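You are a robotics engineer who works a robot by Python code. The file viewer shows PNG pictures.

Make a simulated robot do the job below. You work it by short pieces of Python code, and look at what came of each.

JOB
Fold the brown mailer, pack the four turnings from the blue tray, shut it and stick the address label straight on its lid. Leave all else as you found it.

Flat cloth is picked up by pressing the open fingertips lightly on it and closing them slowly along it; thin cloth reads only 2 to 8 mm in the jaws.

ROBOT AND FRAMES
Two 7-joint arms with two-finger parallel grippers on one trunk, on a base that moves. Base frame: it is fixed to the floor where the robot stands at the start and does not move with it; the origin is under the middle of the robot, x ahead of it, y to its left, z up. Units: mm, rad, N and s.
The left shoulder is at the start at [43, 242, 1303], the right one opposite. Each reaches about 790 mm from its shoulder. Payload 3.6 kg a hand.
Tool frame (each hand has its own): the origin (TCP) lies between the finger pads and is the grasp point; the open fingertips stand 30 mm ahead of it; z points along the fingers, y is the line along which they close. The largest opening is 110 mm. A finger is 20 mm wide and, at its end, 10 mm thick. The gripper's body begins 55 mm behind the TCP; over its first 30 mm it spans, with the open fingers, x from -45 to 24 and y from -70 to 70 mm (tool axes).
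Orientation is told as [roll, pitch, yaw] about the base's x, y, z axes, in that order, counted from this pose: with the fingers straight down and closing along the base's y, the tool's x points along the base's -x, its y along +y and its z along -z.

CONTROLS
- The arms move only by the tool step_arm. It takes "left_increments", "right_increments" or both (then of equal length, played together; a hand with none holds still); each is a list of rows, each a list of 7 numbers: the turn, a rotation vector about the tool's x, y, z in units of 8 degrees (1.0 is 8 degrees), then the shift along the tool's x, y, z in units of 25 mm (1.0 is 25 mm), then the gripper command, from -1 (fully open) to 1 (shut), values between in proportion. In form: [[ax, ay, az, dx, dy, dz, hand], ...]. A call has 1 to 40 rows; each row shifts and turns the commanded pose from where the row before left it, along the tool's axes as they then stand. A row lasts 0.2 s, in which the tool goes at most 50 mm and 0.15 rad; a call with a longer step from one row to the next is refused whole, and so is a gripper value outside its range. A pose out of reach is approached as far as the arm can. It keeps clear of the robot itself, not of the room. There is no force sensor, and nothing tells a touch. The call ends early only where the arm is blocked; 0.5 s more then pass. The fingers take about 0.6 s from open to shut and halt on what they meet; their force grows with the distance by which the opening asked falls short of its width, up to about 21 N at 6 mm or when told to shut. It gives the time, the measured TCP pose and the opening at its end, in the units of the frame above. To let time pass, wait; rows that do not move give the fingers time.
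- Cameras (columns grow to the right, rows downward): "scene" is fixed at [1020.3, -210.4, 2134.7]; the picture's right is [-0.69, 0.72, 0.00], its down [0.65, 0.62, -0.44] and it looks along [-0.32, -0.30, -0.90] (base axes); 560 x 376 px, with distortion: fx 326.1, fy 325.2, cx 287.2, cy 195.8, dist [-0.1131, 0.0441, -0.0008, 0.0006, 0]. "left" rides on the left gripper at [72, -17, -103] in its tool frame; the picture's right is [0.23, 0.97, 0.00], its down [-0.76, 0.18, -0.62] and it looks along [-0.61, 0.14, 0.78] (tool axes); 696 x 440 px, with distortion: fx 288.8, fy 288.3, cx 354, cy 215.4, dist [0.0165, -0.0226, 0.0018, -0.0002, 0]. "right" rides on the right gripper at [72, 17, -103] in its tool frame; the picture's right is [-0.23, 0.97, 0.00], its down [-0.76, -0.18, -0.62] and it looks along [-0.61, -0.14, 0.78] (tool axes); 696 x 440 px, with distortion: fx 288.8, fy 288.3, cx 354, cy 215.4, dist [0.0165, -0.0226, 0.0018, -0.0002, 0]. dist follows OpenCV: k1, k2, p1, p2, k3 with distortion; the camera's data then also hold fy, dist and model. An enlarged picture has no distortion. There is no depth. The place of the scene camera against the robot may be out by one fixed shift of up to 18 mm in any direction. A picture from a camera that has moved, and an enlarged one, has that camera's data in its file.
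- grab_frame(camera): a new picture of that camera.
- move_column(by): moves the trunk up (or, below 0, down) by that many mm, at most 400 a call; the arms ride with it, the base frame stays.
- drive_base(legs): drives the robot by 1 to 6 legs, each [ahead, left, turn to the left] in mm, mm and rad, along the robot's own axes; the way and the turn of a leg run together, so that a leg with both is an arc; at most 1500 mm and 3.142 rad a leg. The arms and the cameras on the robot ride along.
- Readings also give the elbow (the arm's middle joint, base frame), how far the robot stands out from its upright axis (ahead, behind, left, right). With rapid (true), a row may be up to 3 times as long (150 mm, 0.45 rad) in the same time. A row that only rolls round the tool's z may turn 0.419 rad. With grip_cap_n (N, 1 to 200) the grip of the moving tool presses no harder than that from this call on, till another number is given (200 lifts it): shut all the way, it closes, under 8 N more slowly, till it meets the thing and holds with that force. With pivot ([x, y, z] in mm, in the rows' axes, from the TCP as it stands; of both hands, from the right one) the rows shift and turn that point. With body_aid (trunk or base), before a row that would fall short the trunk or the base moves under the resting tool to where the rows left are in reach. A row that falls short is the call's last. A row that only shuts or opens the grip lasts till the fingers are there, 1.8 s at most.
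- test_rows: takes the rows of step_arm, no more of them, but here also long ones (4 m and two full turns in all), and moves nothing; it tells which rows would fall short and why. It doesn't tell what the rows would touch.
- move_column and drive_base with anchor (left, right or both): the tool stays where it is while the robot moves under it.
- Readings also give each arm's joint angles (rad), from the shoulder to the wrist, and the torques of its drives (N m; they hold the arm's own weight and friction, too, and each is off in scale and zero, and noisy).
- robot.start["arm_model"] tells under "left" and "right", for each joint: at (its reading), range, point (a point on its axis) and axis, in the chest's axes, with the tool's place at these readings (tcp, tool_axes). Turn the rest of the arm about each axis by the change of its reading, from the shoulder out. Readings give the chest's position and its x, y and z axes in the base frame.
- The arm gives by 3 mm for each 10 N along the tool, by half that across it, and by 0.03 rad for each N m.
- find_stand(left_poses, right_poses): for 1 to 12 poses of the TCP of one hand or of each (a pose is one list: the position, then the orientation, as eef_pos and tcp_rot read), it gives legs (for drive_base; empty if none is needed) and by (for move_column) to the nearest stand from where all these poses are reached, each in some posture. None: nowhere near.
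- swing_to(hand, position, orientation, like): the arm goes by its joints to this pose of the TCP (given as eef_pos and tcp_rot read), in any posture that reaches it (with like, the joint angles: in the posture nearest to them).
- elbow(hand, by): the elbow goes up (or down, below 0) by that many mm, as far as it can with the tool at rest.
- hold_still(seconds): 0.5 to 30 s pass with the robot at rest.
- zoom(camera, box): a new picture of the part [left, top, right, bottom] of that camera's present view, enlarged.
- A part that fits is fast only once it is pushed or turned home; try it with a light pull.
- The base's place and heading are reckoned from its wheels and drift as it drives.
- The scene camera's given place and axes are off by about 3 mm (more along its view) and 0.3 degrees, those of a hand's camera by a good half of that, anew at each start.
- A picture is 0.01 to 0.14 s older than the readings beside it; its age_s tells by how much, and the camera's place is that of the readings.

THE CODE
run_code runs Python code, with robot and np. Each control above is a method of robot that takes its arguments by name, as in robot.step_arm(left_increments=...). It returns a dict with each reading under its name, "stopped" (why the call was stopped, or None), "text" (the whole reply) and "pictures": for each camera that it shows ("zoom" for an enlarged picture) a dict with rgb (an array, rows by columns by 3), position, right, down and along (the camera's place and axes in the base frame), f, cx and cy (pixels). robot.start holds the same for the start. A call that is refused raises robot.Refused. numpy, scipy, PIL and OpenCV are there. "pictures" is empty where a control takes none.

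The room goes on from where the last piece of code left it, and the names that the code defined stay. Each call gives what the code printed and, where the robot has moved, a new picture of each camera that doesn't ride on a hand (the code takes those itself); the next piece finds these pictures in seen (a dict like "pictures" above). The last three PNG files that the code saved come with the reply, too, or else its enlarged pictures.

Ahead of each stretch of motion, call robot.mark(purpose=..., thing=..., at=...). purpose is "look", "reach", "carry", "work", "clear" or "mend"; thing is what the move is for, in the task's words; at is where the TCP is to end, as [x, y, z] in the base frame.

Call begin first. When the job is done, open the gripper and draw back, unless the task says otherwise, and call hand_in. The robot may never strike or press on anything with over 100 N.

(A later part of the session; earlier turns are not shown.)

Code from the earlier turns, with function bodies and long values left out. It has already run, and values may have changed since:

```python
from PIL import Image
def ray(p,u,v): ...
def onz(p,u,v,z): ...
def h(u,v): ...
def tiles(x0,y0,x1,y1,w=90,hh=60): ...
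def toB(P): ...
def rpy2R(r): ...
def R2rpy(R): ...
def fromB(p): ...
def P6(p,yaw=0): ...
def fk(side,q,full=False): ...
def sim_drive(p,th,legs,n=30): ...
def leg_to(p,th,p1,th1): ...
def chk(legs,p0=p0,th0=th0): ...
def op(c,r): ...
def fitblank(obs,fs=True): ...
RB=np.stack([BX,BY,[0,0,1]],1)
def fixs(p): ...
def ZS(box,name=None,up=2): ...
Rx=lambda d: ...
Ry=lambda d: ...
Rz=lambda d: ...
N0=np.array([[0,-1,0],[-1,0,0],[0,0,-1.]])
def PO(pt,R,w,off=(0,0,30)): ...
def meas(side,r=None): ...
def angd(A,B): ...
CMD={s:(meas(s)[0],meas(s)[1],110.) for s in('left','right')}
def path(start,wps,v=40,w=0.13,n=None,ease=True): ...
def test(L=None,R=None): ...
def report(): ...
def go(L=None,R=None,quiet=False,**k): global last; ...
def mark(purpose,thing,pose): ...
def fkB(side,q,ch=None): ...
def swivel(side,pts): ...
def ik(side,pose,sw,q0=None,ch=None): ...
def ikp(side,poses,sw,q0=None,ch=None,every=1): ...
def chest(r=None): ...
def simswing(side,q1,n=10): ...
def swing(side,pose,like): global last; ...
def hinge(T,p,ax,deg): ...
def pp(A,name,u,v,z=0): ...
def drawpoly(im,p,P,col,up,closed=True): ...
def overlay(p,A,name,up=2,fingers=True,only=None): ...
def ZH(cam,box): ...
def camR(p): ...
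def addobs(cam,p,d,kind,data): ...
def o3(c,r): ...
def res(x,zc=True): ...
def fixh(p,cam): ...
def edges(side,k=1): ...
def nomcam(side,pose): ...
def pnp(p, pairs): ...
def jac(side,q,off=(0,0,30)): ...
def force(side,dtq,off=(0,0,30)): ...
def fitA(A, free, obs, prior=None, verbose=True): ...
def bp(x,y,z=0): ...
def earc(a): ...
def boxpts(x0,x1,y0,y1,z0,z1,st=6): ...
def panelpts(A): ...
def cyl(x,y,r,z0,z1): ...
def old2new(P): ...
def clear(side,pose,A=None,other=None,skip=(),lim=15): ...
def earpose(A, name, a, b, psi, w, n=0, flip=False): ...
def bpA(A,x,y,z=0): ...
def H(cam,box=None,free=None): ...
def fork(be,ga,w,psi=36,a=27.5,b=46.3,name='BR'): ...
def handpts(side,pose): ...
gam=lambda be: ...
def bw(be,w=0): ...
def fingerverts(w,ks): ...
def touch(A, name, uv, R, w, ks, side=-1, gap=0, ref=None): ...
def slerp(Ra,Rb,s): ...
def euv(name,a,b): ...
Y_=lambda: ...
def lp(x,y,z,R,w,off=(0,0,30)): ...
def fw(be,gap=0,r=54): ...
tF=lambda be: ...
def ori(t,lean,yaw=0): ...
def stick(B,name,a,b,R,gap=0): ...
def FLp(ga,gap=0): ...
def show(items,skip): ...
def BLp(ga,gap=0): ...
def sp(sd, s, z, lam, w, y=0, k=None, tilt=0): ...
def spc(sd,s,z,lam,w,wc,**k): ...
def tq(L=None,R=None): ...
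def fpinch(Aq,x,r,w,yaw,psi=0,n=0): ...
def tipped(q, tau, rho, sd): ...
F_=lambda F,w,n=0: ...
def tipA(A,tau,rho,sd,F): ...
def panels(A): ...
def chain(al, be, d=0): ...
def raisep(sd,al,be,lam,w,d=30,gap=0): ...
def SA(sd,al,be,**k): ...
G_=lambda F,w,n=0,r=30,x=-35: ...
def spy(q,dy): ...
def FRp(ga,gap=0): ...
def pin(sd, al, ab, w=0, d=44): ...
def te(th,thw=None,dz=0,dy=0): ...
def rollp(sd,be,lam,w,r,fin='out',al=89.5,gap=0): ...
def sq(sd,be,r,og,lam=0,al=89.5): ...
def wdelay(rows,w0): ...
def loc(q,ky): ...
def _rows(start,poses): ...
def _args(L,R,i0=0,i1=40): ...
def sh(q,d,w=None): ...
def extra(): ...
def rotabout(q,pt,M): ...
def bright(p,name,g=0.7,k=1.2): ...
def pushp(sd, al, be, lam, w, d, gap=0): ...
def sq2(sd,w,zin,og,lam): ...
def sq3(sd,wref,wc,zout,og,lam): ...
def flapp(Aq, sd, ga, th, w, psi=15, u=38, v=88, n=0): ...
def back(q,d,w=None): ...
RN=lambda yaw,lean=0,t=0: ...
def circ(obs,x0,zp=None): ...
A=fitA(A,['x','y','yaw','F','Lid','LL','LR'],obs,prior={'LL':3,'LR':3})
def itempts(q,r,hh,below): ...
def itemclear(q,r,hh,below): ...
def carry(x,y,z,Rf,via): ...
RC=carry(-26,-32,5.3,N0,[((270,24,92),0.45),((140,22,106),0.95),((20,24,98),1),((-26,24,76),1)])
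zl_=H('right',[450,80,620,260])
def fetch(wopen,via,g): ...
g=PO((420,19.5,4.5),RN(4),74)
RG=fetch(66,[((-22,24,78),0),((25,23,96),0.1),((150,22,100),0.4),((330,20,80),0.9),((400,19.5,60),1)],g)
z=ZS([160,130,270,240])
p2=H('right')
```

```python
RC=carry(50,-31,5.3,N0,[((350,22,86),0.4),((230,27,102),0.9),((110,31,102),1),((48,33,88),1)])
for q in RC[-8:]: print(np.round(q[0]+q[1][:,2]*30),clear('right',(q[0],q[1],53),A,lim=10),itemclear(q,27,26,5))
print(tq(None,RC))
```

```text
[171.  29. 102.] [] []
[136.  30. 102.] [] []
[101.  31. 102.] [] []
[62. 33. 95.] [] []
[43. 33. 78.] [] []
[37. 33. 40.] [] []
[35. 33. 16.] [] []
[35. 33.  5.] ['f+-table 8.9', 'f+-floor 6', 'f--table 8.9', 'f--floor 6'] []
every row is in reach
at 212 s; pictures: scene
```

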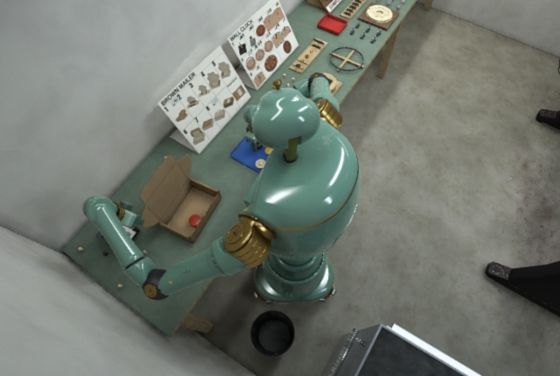

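```python
RC=carry(49,-31,5.3,N0,[((350,22,86),0.4),((230,27,102),0.9),((100,31,104),1),((42,33,90),1)])
mark('carry','black turning (into the mailer)',RC[-1])
go(None,RC)
p2=H('right');overlay(p2,None,'z3.png')
g=PO((414,-45.5,10),RN(6,0,10),60)
RG=fetch(63,[((41,33,84),0),((90,29,102),0.1),((200,8,100),0.4),((330,-26,82),0.9),((396,-44,64),1)],g)
for q in RG: print(np.round(q[0]+q[1][:,2]*30),round(q[2]),clear('right',q,A,lim=8,skip=('turn',)))
print(tq(None,RG))
```

```text
left tcp [-192.7  111.9  234.5] tip [-185.   112.6  205.5] err [ 2.3 -2.1 -1.8] rot err [-0.3 -0.  -0.1] w 31.1 / 32.0 elbow [-313. -155.  320.]
   q [0.983, 0.78, -0.609, 1.553, 2.194, -2.356, -0.126] tq [14.55, 4.86, 5.2, 2.65, 0.19, 0.22, 0.06]
right tcp [30.5 32.  34.7] tip [30.4 31.8  4.7] err [-3.4 -1.2 -0.6] rot err [-0.3  0.2  0.2] w 53.2 / 0.0 elbow [303. -55. 264.]
   q [1.018, -0.113, -1.452, 1.169, 1.504, -1.805, 1.791] tq [12.89, -4.63, 5.49, 3.4, -0.06, 0.13, 0.01]
t 216.0 stopped None chest [ 150.6 -337.1  440.5]
[34. 33.  5.] 63 ['f+-floor 6', 'f--floor 6']
[35. 33. 24.] 63 []
[38. 33. 64.] 63 []
[50. 33. 92.] 63 []
[ 91.  29. 102.] 63 []
[127.  23. 102.] 62 []
[165.  16. 101.] 62 []
[202.   8. 100.] 62 []
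[238.  -1.  97.] 61 []
[274. -11.  92.] 61 []
[310. -21.  86.] 61 []
[346. -31.  79.] 60 []
[383. -41.  70.] 60 []
[410. -45.  47.] 60 []
[414. -46.  22.] 60 []
[414. -46.  10.] 60 ['f+-tray 0', 'f--tray 1']
every row is in reach
at 216 s; pictures: scene, z3.png
```

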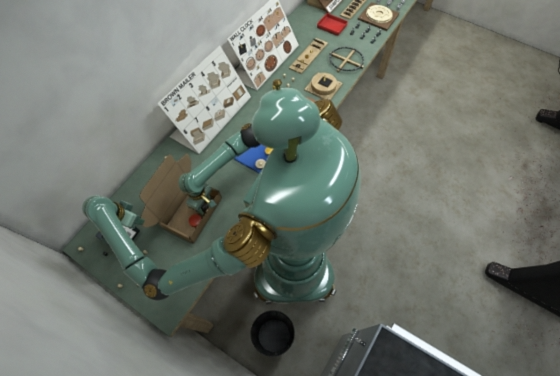

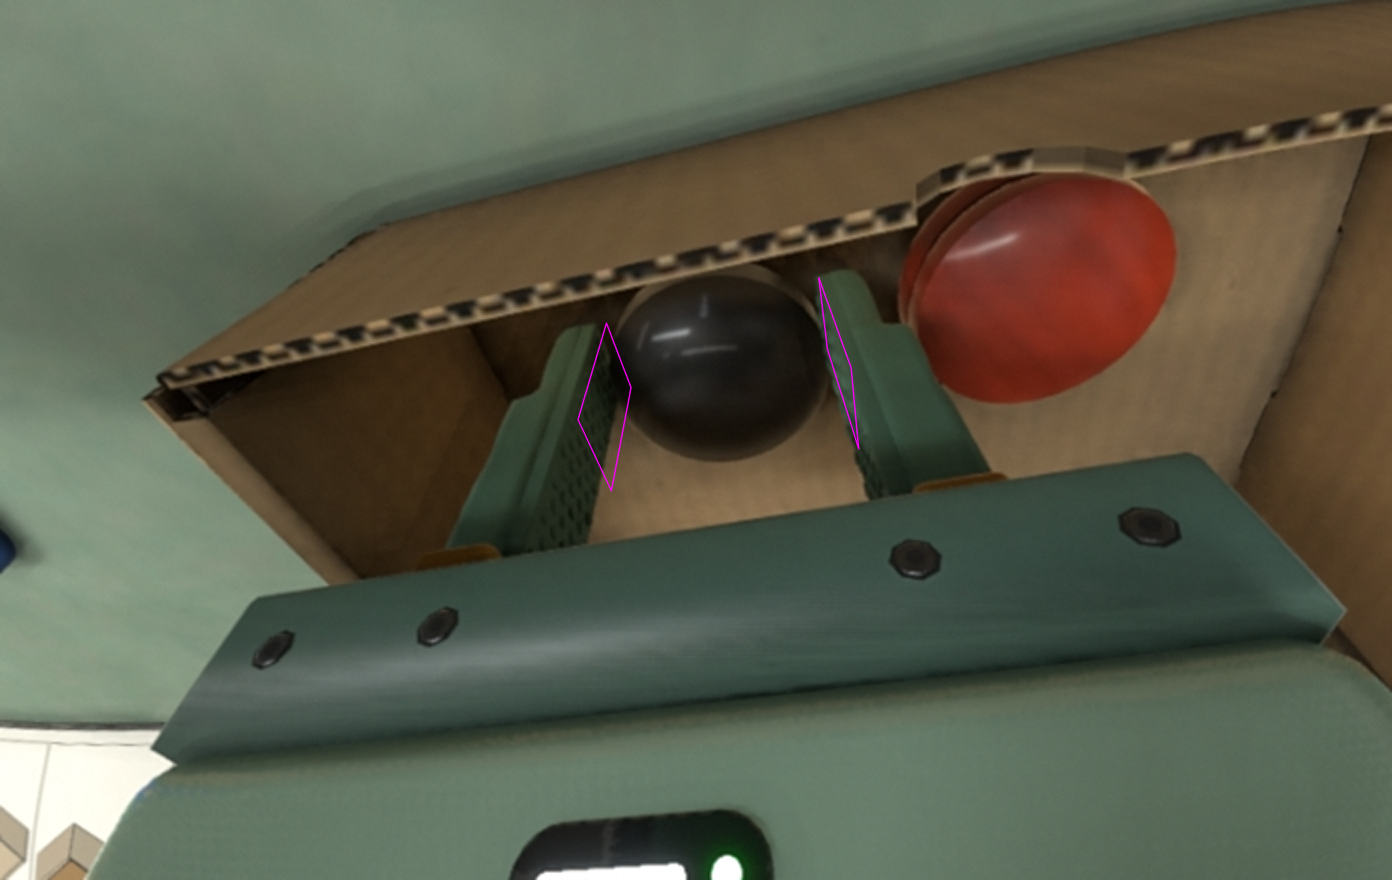

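```python
import inspect
mark('reach','yellow turning in the blue tray',g)
go(None,RG+[(g[0],g[1],0.)])
p=H('right');overlay(p,None,'a.png')
ZS([160,150,240,240],'b.png')
```

```text
left tcp [-192.4  111.6  234.6] tip [-184.7  112.4  205.6] err [ 2.6 -2.4 -1.7] rot err [-0.3 -0.  -0.1] w 31.1 / 32.0 elbow [-313. -155.  320.]
   q [0.984, 0.78, -0.609, 1.553, 2.196, -2.356, -0.124] tq [15.02, 5.06, 5.12, 2.74, 0.19, 0.19, 0.07]
right tcp [412.1 -49.8  38.8] tip [412.1 -44.8   9.2] err [-1.9  0.9 -0.7] rot err [-0.4 -0.   0.2] w 37.9 / 0.0 elbow [ 661. -188.  327.]
   q [0.691, 1.199, -1.388, 2.285, 1.096, -1.459, 1.609] tq [5.98, 6.41, 4.82, 2.94, -0.13, 0.03, -0.03]
t 220.8 stopped None chest [ 150.9 -337.4  440. ]
at 221 s; pictures: scene, a.png, b.png
```

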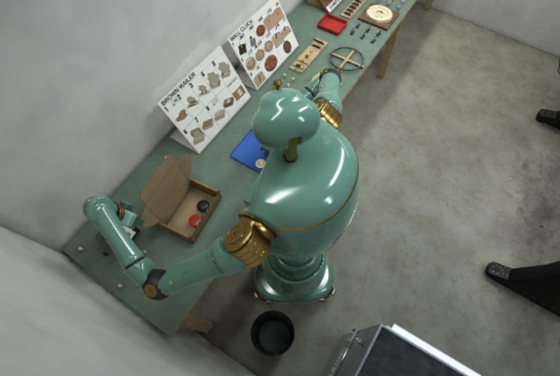

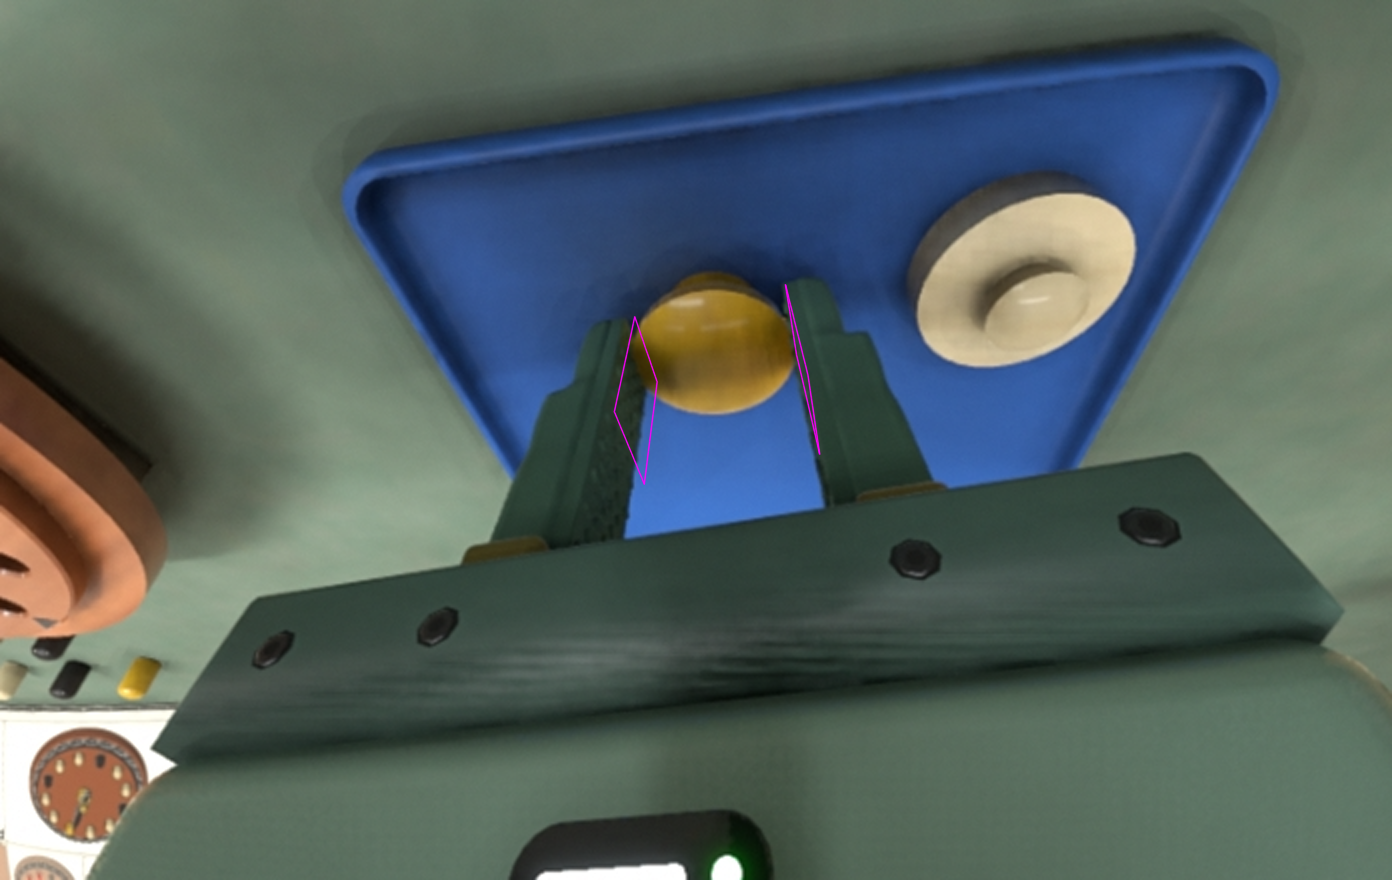

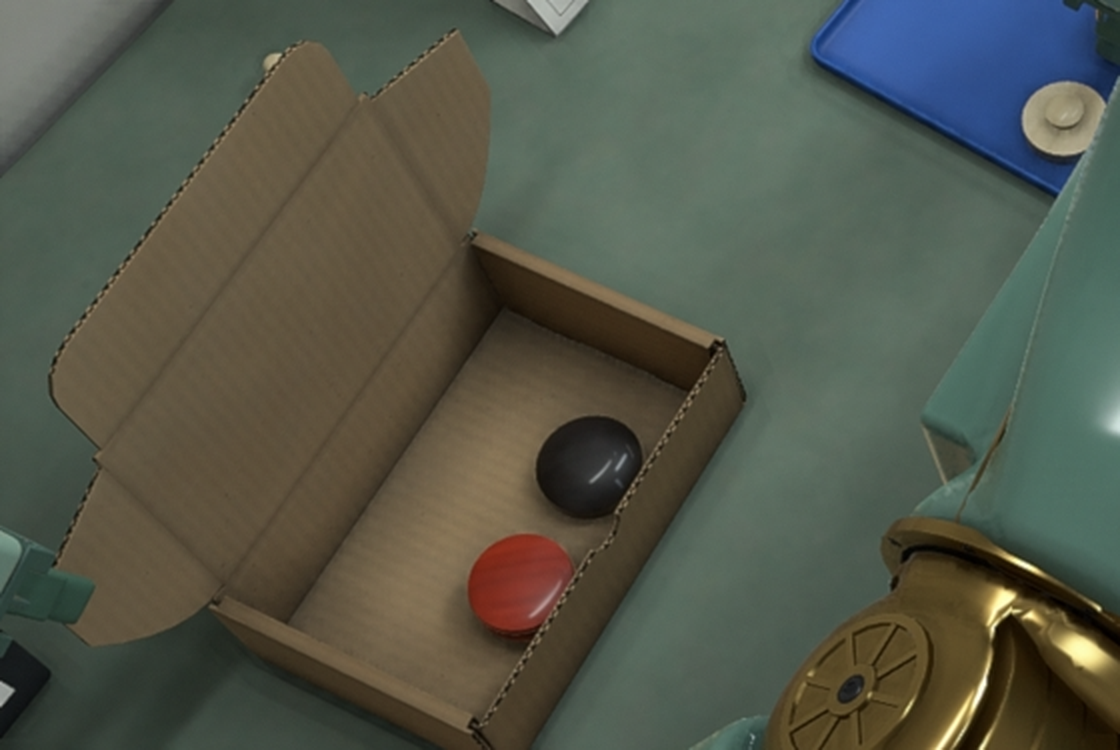

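```python
# cream top from this view
pc=p
for uv in [(1037,308)]:
    for z in (20,24,28): print(z,onz(pc,*h(*uv),z) if True else None)
Rf=Rx(10)@N0
C=carry(2,26,10.3,Rf,[((330,-60,120),0.25),((150,10,150),0.7)])
for q in C: print(np.round(q[0]+q[1][:,2]*30),clear('right',(q[0],q[1],38),A,CMD['left'],skip=('floor',),lim=10),itemclear(q,20,36,12))
print(tq(None,C))
```

```text
20 [ 1204.38122331 -1407.6910383     20.        ]
24 [ 1201.27456872 -1405.01922146    24.        ]
28 [ 1198.16791413 -1402.34740462    28.        ]
[413. -45.  29.] ['f+-turn 1', 'f--turn 1'] []
[405. -47.  60.] [] []
[380. -53.  89.] [] []
[348. -59. 112.] [] []
[318. -59. 124.] [] []
[286. -52. 132.] [] []
[252. -39. 140.] [] []
[218. -22. 145.] [] []
[184.  -5. 149.] [] []
[151.   9. 150.] [] []
[118.  24. 146.] [] []
[ 81.  41. 135.] [] []
[ 45.  57. 118.] [] []
[14. 72. 97.] [] []
[-8. 81. 73.] [] []
[-17.  84.  47.] [] []
[-19.  84.  22.] [] []
[-20.  84.  10.] [] []
right hand would fall short: row 4 (row 4: joint 4 at its end (1 is at the shoulder); short by 20.0 mm and 0.0 rad; another posture of the arm reaches the last pose; with body_aid the robot looks for a place from which the rows ar
at 221 s; pictures: scene
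```

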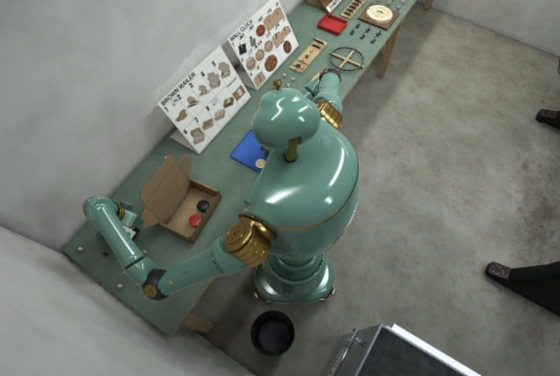

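```python
def hit(p_,u,v,z):
    o,d=ray(p_,*h(u,v));o=toB(o);d=RB.T@d;return o+d*(z-o[2])/d[2]
print(circ([(pc,[(917,300),(940,350),(985,366),(1050,352),(1110,305),(1135,245),(1120,205),(1075,193),(1000,206),(940,250)])],[339,-51,13,24],(13,0.5)))
print(circ([(pc,[(986,322),(1000,344),(1030,347),(1065,333),(1087,305),(1080,280),(1055,272),(1015,283)])],[339,-51,22,11],(22,0.5)))
C=carry(2,26,10.5,Rf,[((345,10,95),0.25),((150,40,140),0.7)])
for q in C: print(np.round(q[0]+q[1][:,2]*30),clear('right',(q[0],q[1],38),A,CMD['left'],skip=('floor',),lim=10),itemclear(q,20,36,12))
print(tq(None,C))
```

```text
(array([340.2, -52. ,  13. ,  23.7]), np.float64(1.0))
(array([340.4, -52.1,  22. ,  10.5]), np.float64(0.4))
[413. -46.  29.] ['f+-turn 1', 'f--turn 1'] []
[406. -41.  56.] [] []
[384. -19.  76.] [] []
[355.   5.  91.] [] []
[327.  15. 102.] [] []
[296.  21. 113.] [] []
[261.  26. 123.] [] []
[226.  30. 131.] [] []
[190.  34. 137.] [] []
[157.  39. 140.] [] []
[123.  46. 137.] [] []
[ 85.  56. 128.] [] []
[ 47.  66. 113.] [] []
[15. 76. 93.] [] []
[-8. 82. 71.] [] []
[-17.  84.  47.] [] []
[-19.  84.  22.] [] []
[-20.  84.  11.] [] []
every row is in reach
at 221 s; pictures: scene
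```

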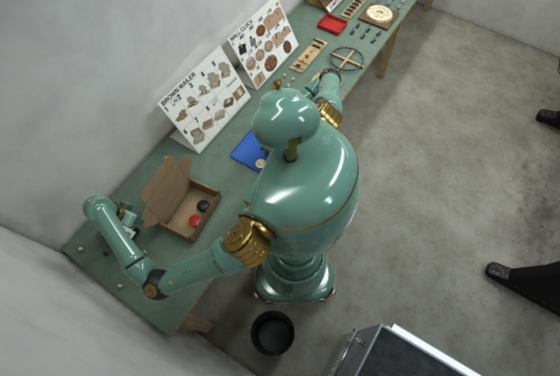

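```python
mark('carry','yellow turning into the mailer',C[-1])
go(None,C)
p=H('right');overlay(p,A,'a.png')
pl=H('left');overlay(pl,A,'c.png')
ZS([160,150,240,240],'b.png')
```

```text
left tcp [-192.6  111.8  234.6] tip [-184.9  112.6  205.6] err [ 2.4 -2.2 -1.7] rot err [-0.3 -0.  -0.1] w 31.1 / 32.0 elbow [-314. -156.  319.]
   q [0.981, 0.778, -0.607, 1.552, 2.192, -2.354, -0.127] tq [14.6, 5.02, 5.21, 2.66, 0.18, 0.19, 0.05]
right tcp [-18.9  78.   38.9] tip [-19.6  83.    9.3] err [ 0.1 -0.8 -1.1] rot err [-0.4  0.1  0.1] w 37.9 / 0.0 elbow [248. -64. 287.]
   q [1.063, -0.321, -1.464, 0.833, 1.299, -1.606, 1.637] tq [13.1, -5.61, 4.71, 3.12, -0.1, 0.03, -0.03]
t 224.9 stopped None chest [ 150.8 -337.2  439.5]
at 225 s; pictures: scene, a.png, c.png, b.png
```

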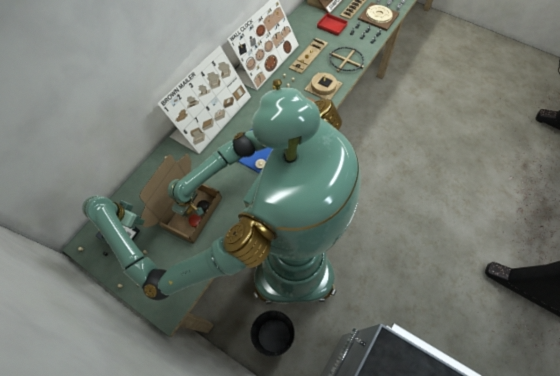

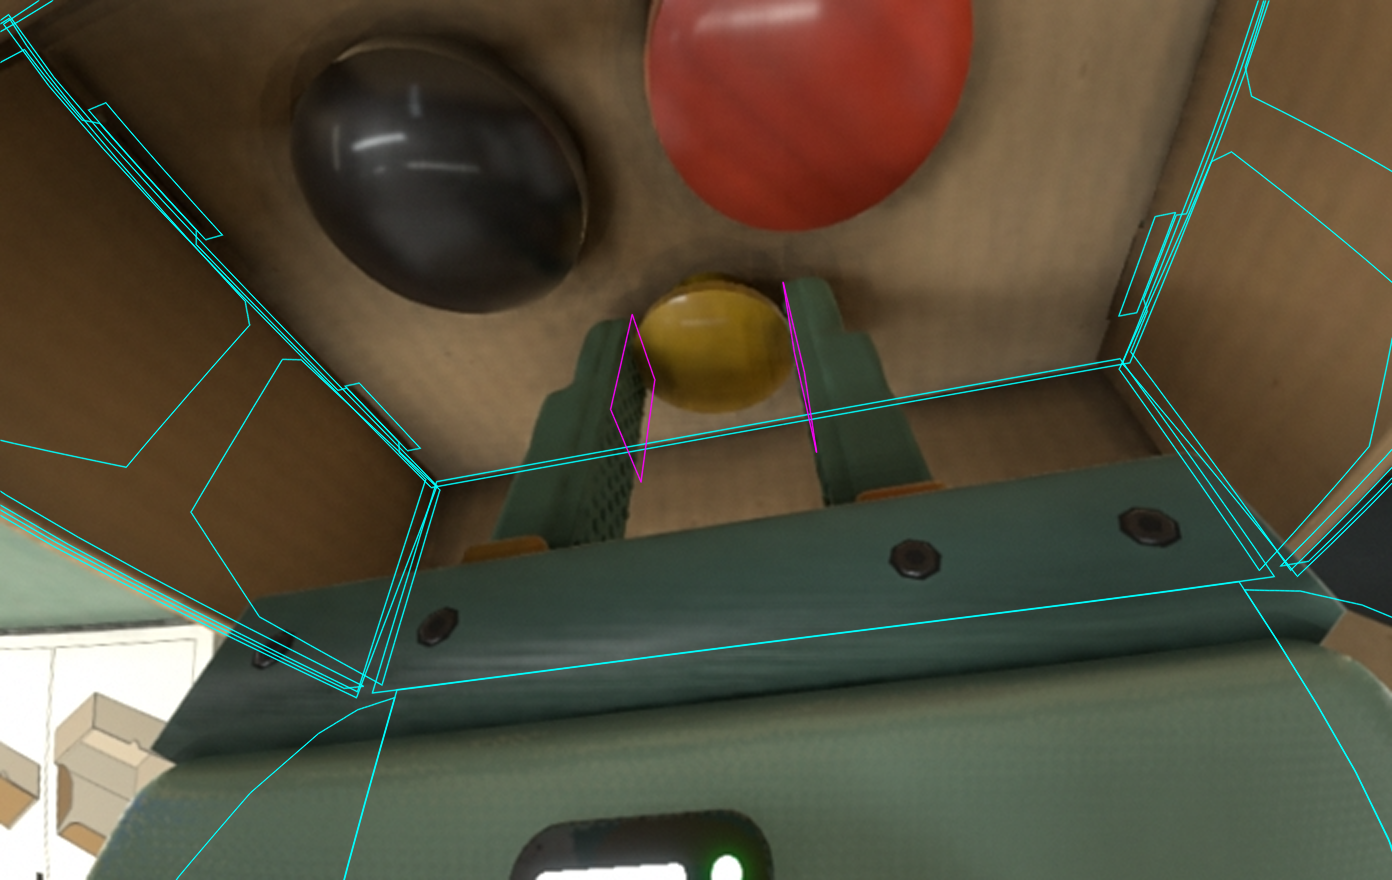

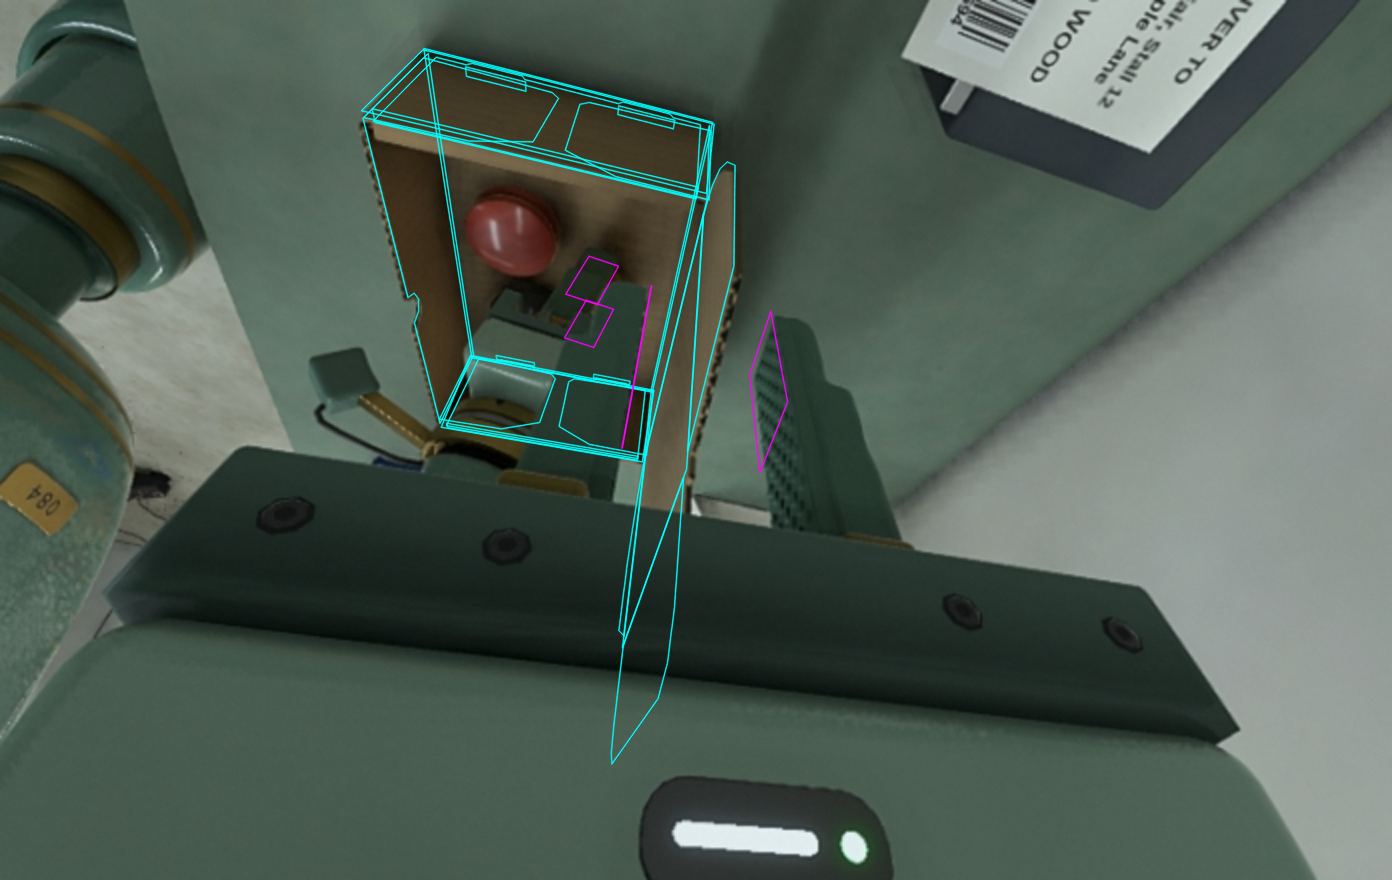

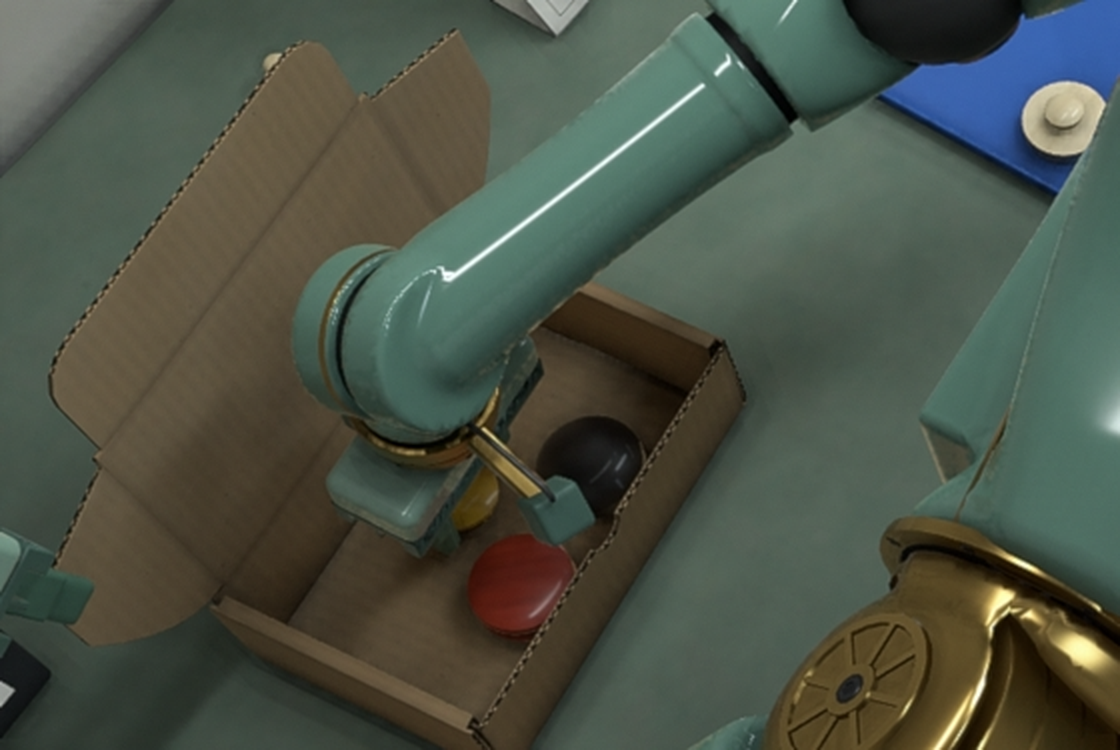

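```python
PY=p;PLY=pl
g=PO((340.8,-51.8,17.2),RN(6,0,10),40)
RG=fetch(50,[((70,55,115),0.3),((250,5,105),0.8)],g)
for q in RG: print(np.round(q[0]+q[1][:,2]*30),round(q[2]),clear('right',q,A,CMD['left'],skip=('floor',),lim=10))
t=tq(None,RG);print(t)
if t.startswith('every'):
    mark('reach','cream top in the blue tray',g)
    go(None,RG+[(g[0],g[1],0.)])
    p=H('right');overlay(p,None,'a.png')
    ZS([160,150,240,240],'b.png')
```

```text
[-20.  84.  11.] 50 []
[-19.  84.  30.] 50 []
[-13.  83.  61.] 50 []
[13. 74. 90.] 49 []
[ 48.  62. 110.] 48 []
[ 81.  52. 115.] 47 []
[115.  43. 114.] 46 []
[152.  34. 113.] 45 []
[189.  25. 111.] 44 []
[224.  15. 108.] 43 []
[256.   2. 104.] 42 []
[290. -19.  94.] 41 []
[320. -41.  76.] 41 []
[337. -52.  53.] 40 []
[340. -52.  29.] 40 ['f+-turn 1', 'f--turn 2']
[341. -52.  17.] 40 ['f+-tray 6', 'f+-turn 1', 'f--tray 6', 'f--turn 2']
every row is in reach
left tcp [-193.2  111.9  234.4] tip [-185.5  112.7  205.4] err [ 1.8 -2.1 -1.9] rot err [-0.3 -0.  -0.1] w 31.1 / 32.0 elbow [-314. -156.  319.]
   q [0.981, 0.778, -0.607, 1.552, 2.19, -2.354, -0.127] tq [15.44, 4.98, 4.99, 2.84, 0.23, 0.13, 0.11]
right tcp [339.8 -57.9  51.3] tip [339.9 -52.8  21.7] err [-1.  -0.9  4.6] rot err [-0.2 -0.2  0.2] w 0.0 / 0.0 elbow [ 621. -145.  291.]
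   q [0.792, 0.969, -1.477, 2.327, 1.173, -1.74, 1.908] tq [4.75, 3.34, 2.52, 0.64, 0.03, 0.31, -0.03]
t 229.4 stopped None chest [ 150.5 -337.1  440.4]
at 229 s; pictures: scene, a.png, b.png
```

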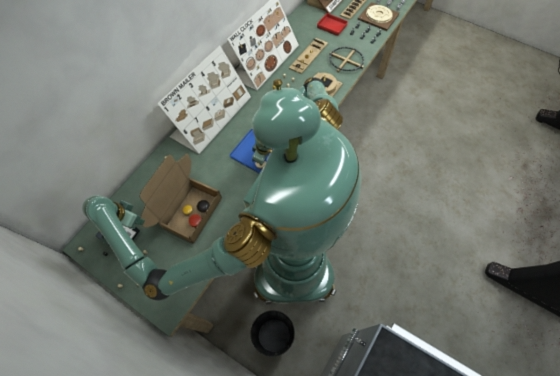

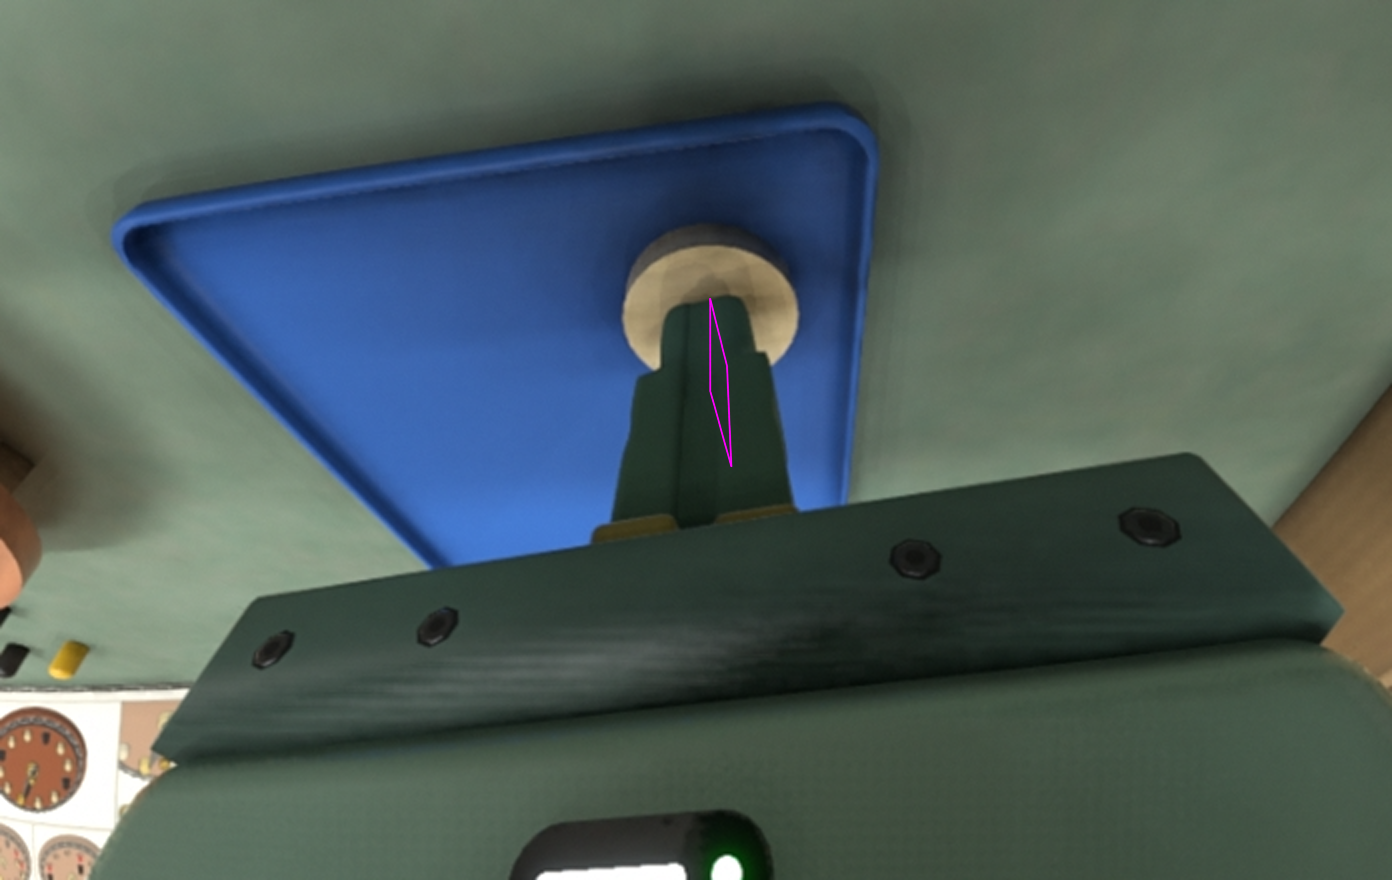

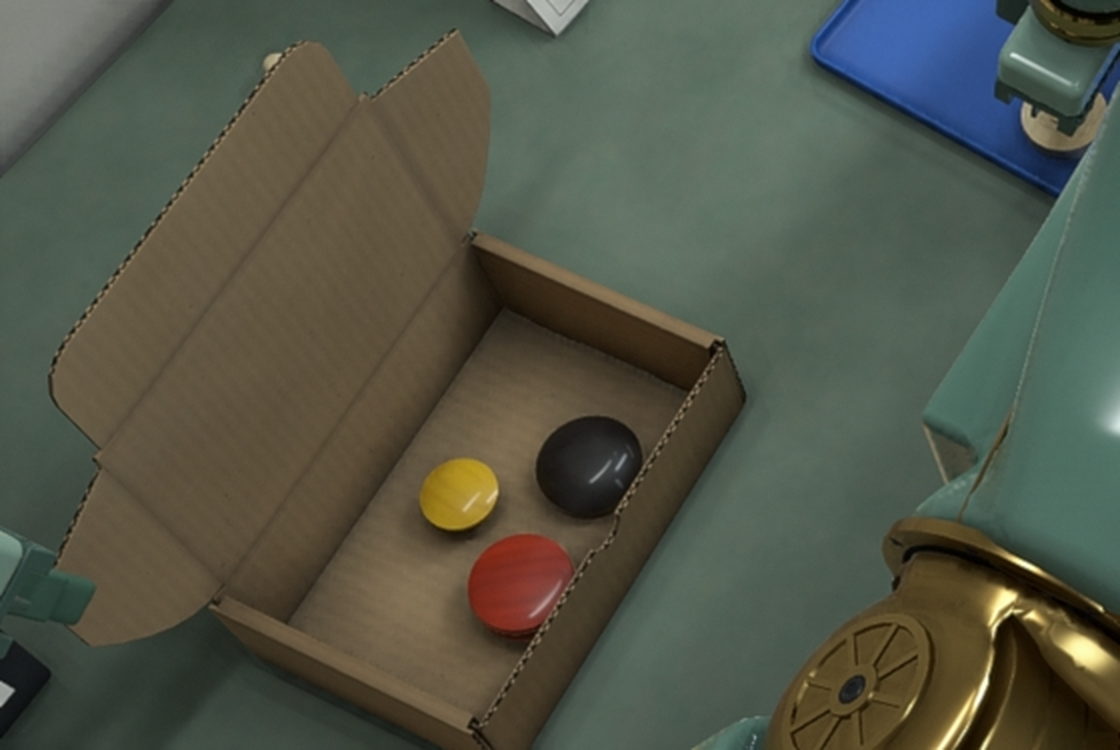

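```python
P2=p
o1=(pc,[(917,300),(940,350),(985,366),(1050,352),(1110,305),(1135,245),(1120,205),(1075,193),(1000,206),(940,250)])
o2=(P2,[(623,315),(640,272),(680,249),(710,246),(750,253),(785,280),(798,315),(785,352),(640,355)])
print(circ([o1,o2],[339,-51,13,24]))
for z in (14,16,18,20,22): print(circ([(pc,[(986,322),(1000,344),(1030,347),(1065,333),(1087,305),(1080,280),(1055,272),(1015,283)])],[339,-51,z,11],(z,0.1)))
# bottom rim of disc
for z in (-2,0,2): print('bottom',circ([(P2,[(630,275),(660,238),(705,223),(750,232),(785,262)]),(pc,[(910,270),(930,222),(975,186),(1030,172),(1080,178)])],[339,-51,z,24],(z,0.1)))
for z in (4,8,12): print('rim left inner',z,np.round(hit(P2,860,250,z),1),np.round(hit(P2,848,420,z),1))
im=Image.fromarray(pc['rgb']).crop((440,70,590,200)).resize((1200,1040),Image.BICUBIC);im.save('a.png')
z=H('right',[290,90,450,210]);Image.fromarray(z['rgb']).save('b.png')
```

```text
(array([342. , -53.5,  16.2,  22.7]), np.float64(1.6))
(array([335.4, -45.5,  14. ,  11.3]), np.float64(0.5))
(array([336.6, -47.2,  16. ,  11.1]), np.float64(0.4))
(array([337.9, -48.8,  18. ,  10.9]), np.float64(0.4))
(array([339.2, -50.5,  20. ,  10.7]), np.float64(0.4))
(array([340.4, -52.1,  22. ,  10.5]), np.float64(0.4))
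bottom (array([341.2, -50.4,  -2. ,  21.8]), np.float64(2.6))
bottom (array([341.5, -51.3,   0. ,  21.8]), np.float64(2.1))
bottom (array([341.9, -52.2,   2. ,  21.9]), np.float64(1.6))
rim left inner 4 [301.4 -61.1   4. ] [300.5   5.1   4. ]
rim left inner 8 [302.4 -63.6   8. ] [301.4   0.6   8. ]
rim left inner 12 [303.3 -66.2  12. ] [302.4  -3.9  12. ]
at 229 s; pictures: a.png, b.png
```

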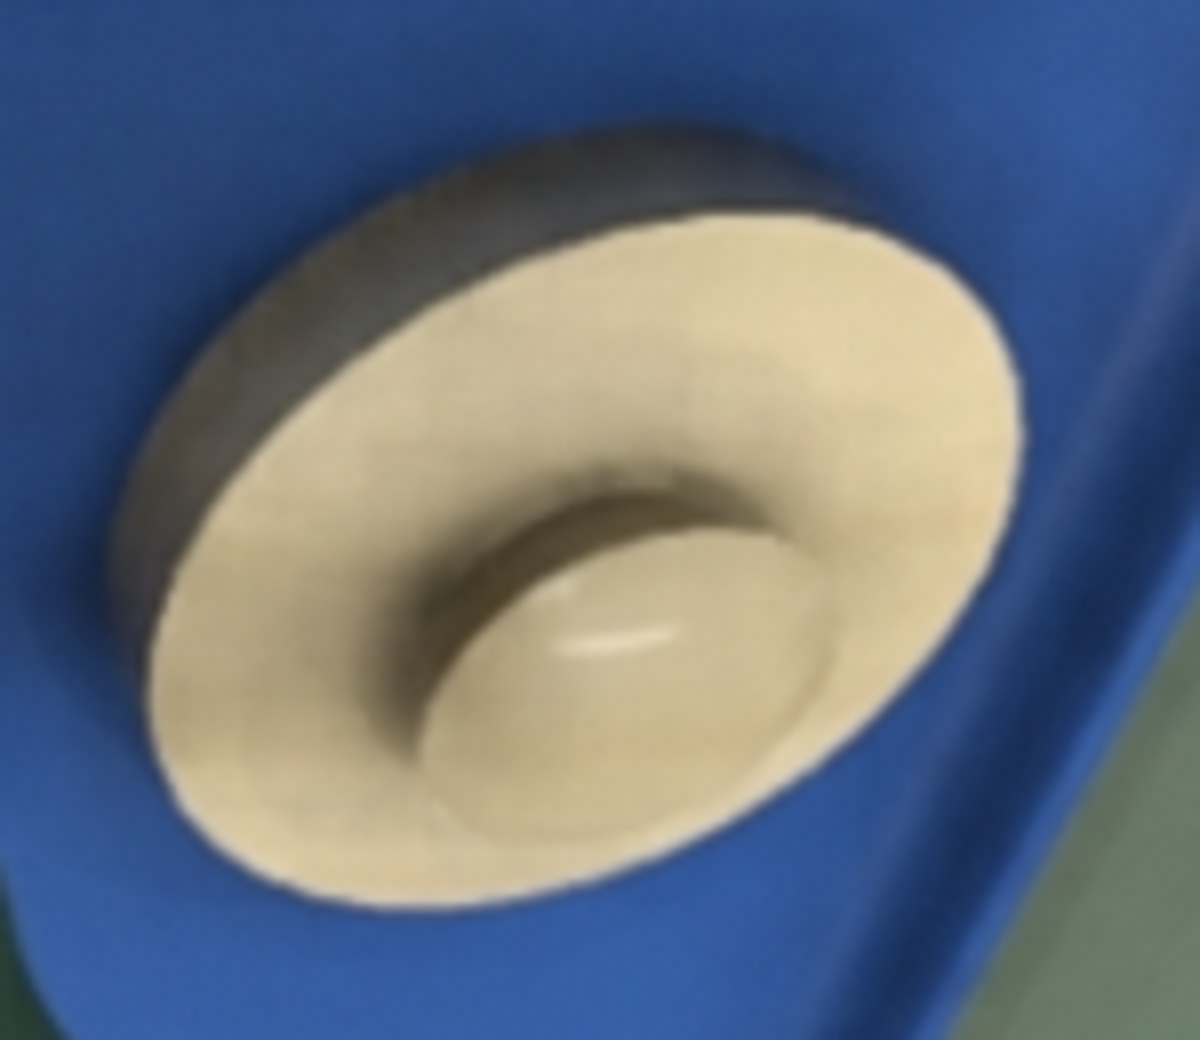

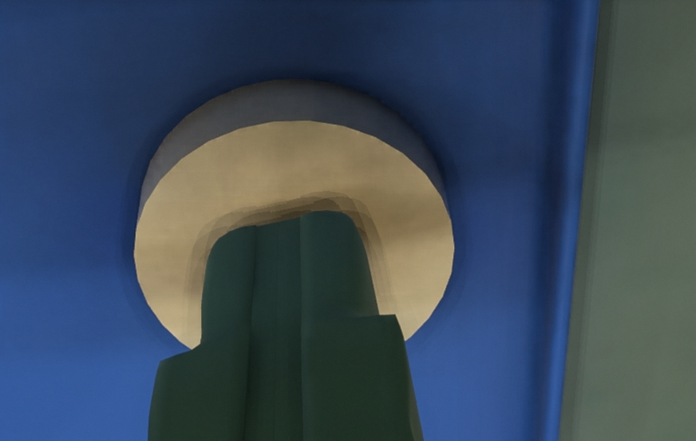

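```python
Rg=RN(6,0,10)
g=PO((341.3,-51.8,15.3),Rg,34)
up=PO((341.3,-51.8,24.5),Rg,0)
mark('mend','cream top: grip its knob anew',g)
go(None,[up,(up[0],Rg,34.),g,g],quiet=True)
report()
p=H('right');overlay(p,None,'a.png')
go(None,[(g[0],Rg,0.)])
z=H('right',[290,90,450,210]);Image.fromarray(z['rgb']).save('b.png')
```

```text
left tcp [-193.4  112.3  234.5] tip [-185.7  113.1  205.5] err [ 1.6 -1.7 -1.8] rot err [-0.3 -0.  -0.1] w 31.1 / 32.0 elbow [-314. -156.  319.]
   q [0.981, 0.778, -0.607, 1.552, 2.192, -2.356, -0.127] tq [14.79, 4.99, 5.15, 2.77, 0.16, 0.19, 0.07]
right tcp [340.2 -58.   44.4] tip [340.2 -52.9  14.8] err [-1.1 -1.  -0.4] rot err [-0.3 -0.1  0.1] w 34.1 / 34.0 elbow [ 620. -144.  289.]
   q [0.78, 0.967, -1.477, 2.306, 1.154, -1.709, 1.883] tq [6.7, 4.23, 4.71, 3.27, -0.18, 0.17, -0.09]
t 230.4 stopped None chest [ 150.8 -337.9  440.5]
left tcp [-193.5  111.5  234.4] tip [-185.7  112.3  205.4] err [ 1.5 -2.5 -1.9] rot err [-0.3 -0.  -0.1] w 31.1 / 32.0 elbow [-314. -156.  319.]
   q [0.981, 0.778, -0.607, 1.552, 2.19, -2.354, -0.127] tq [15.47, 5.08, 5.05, 2.79, 0.24, 0.13, 0.12]
right tcp [340.5 -58.8  52.5] tip [340.4 -53.7  22.9] err [-0.8 -1.8  7.7] rot err [-0.2  0.2  0.2] w 0.0 / 0.0 elbow [ 620. -145.  294.]
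   q [0.789, 0.974, -1.473, 2.325, 1.168, -1.726, 1.895] tq [3.81, 4.45, 1.88, -0.31, 0.01, 0.43, -0.12]
t 231.2 stopped None chest [ 150.8 -338.9  440.1]
at 231 s; pictures: scene, a.png, b.png
```

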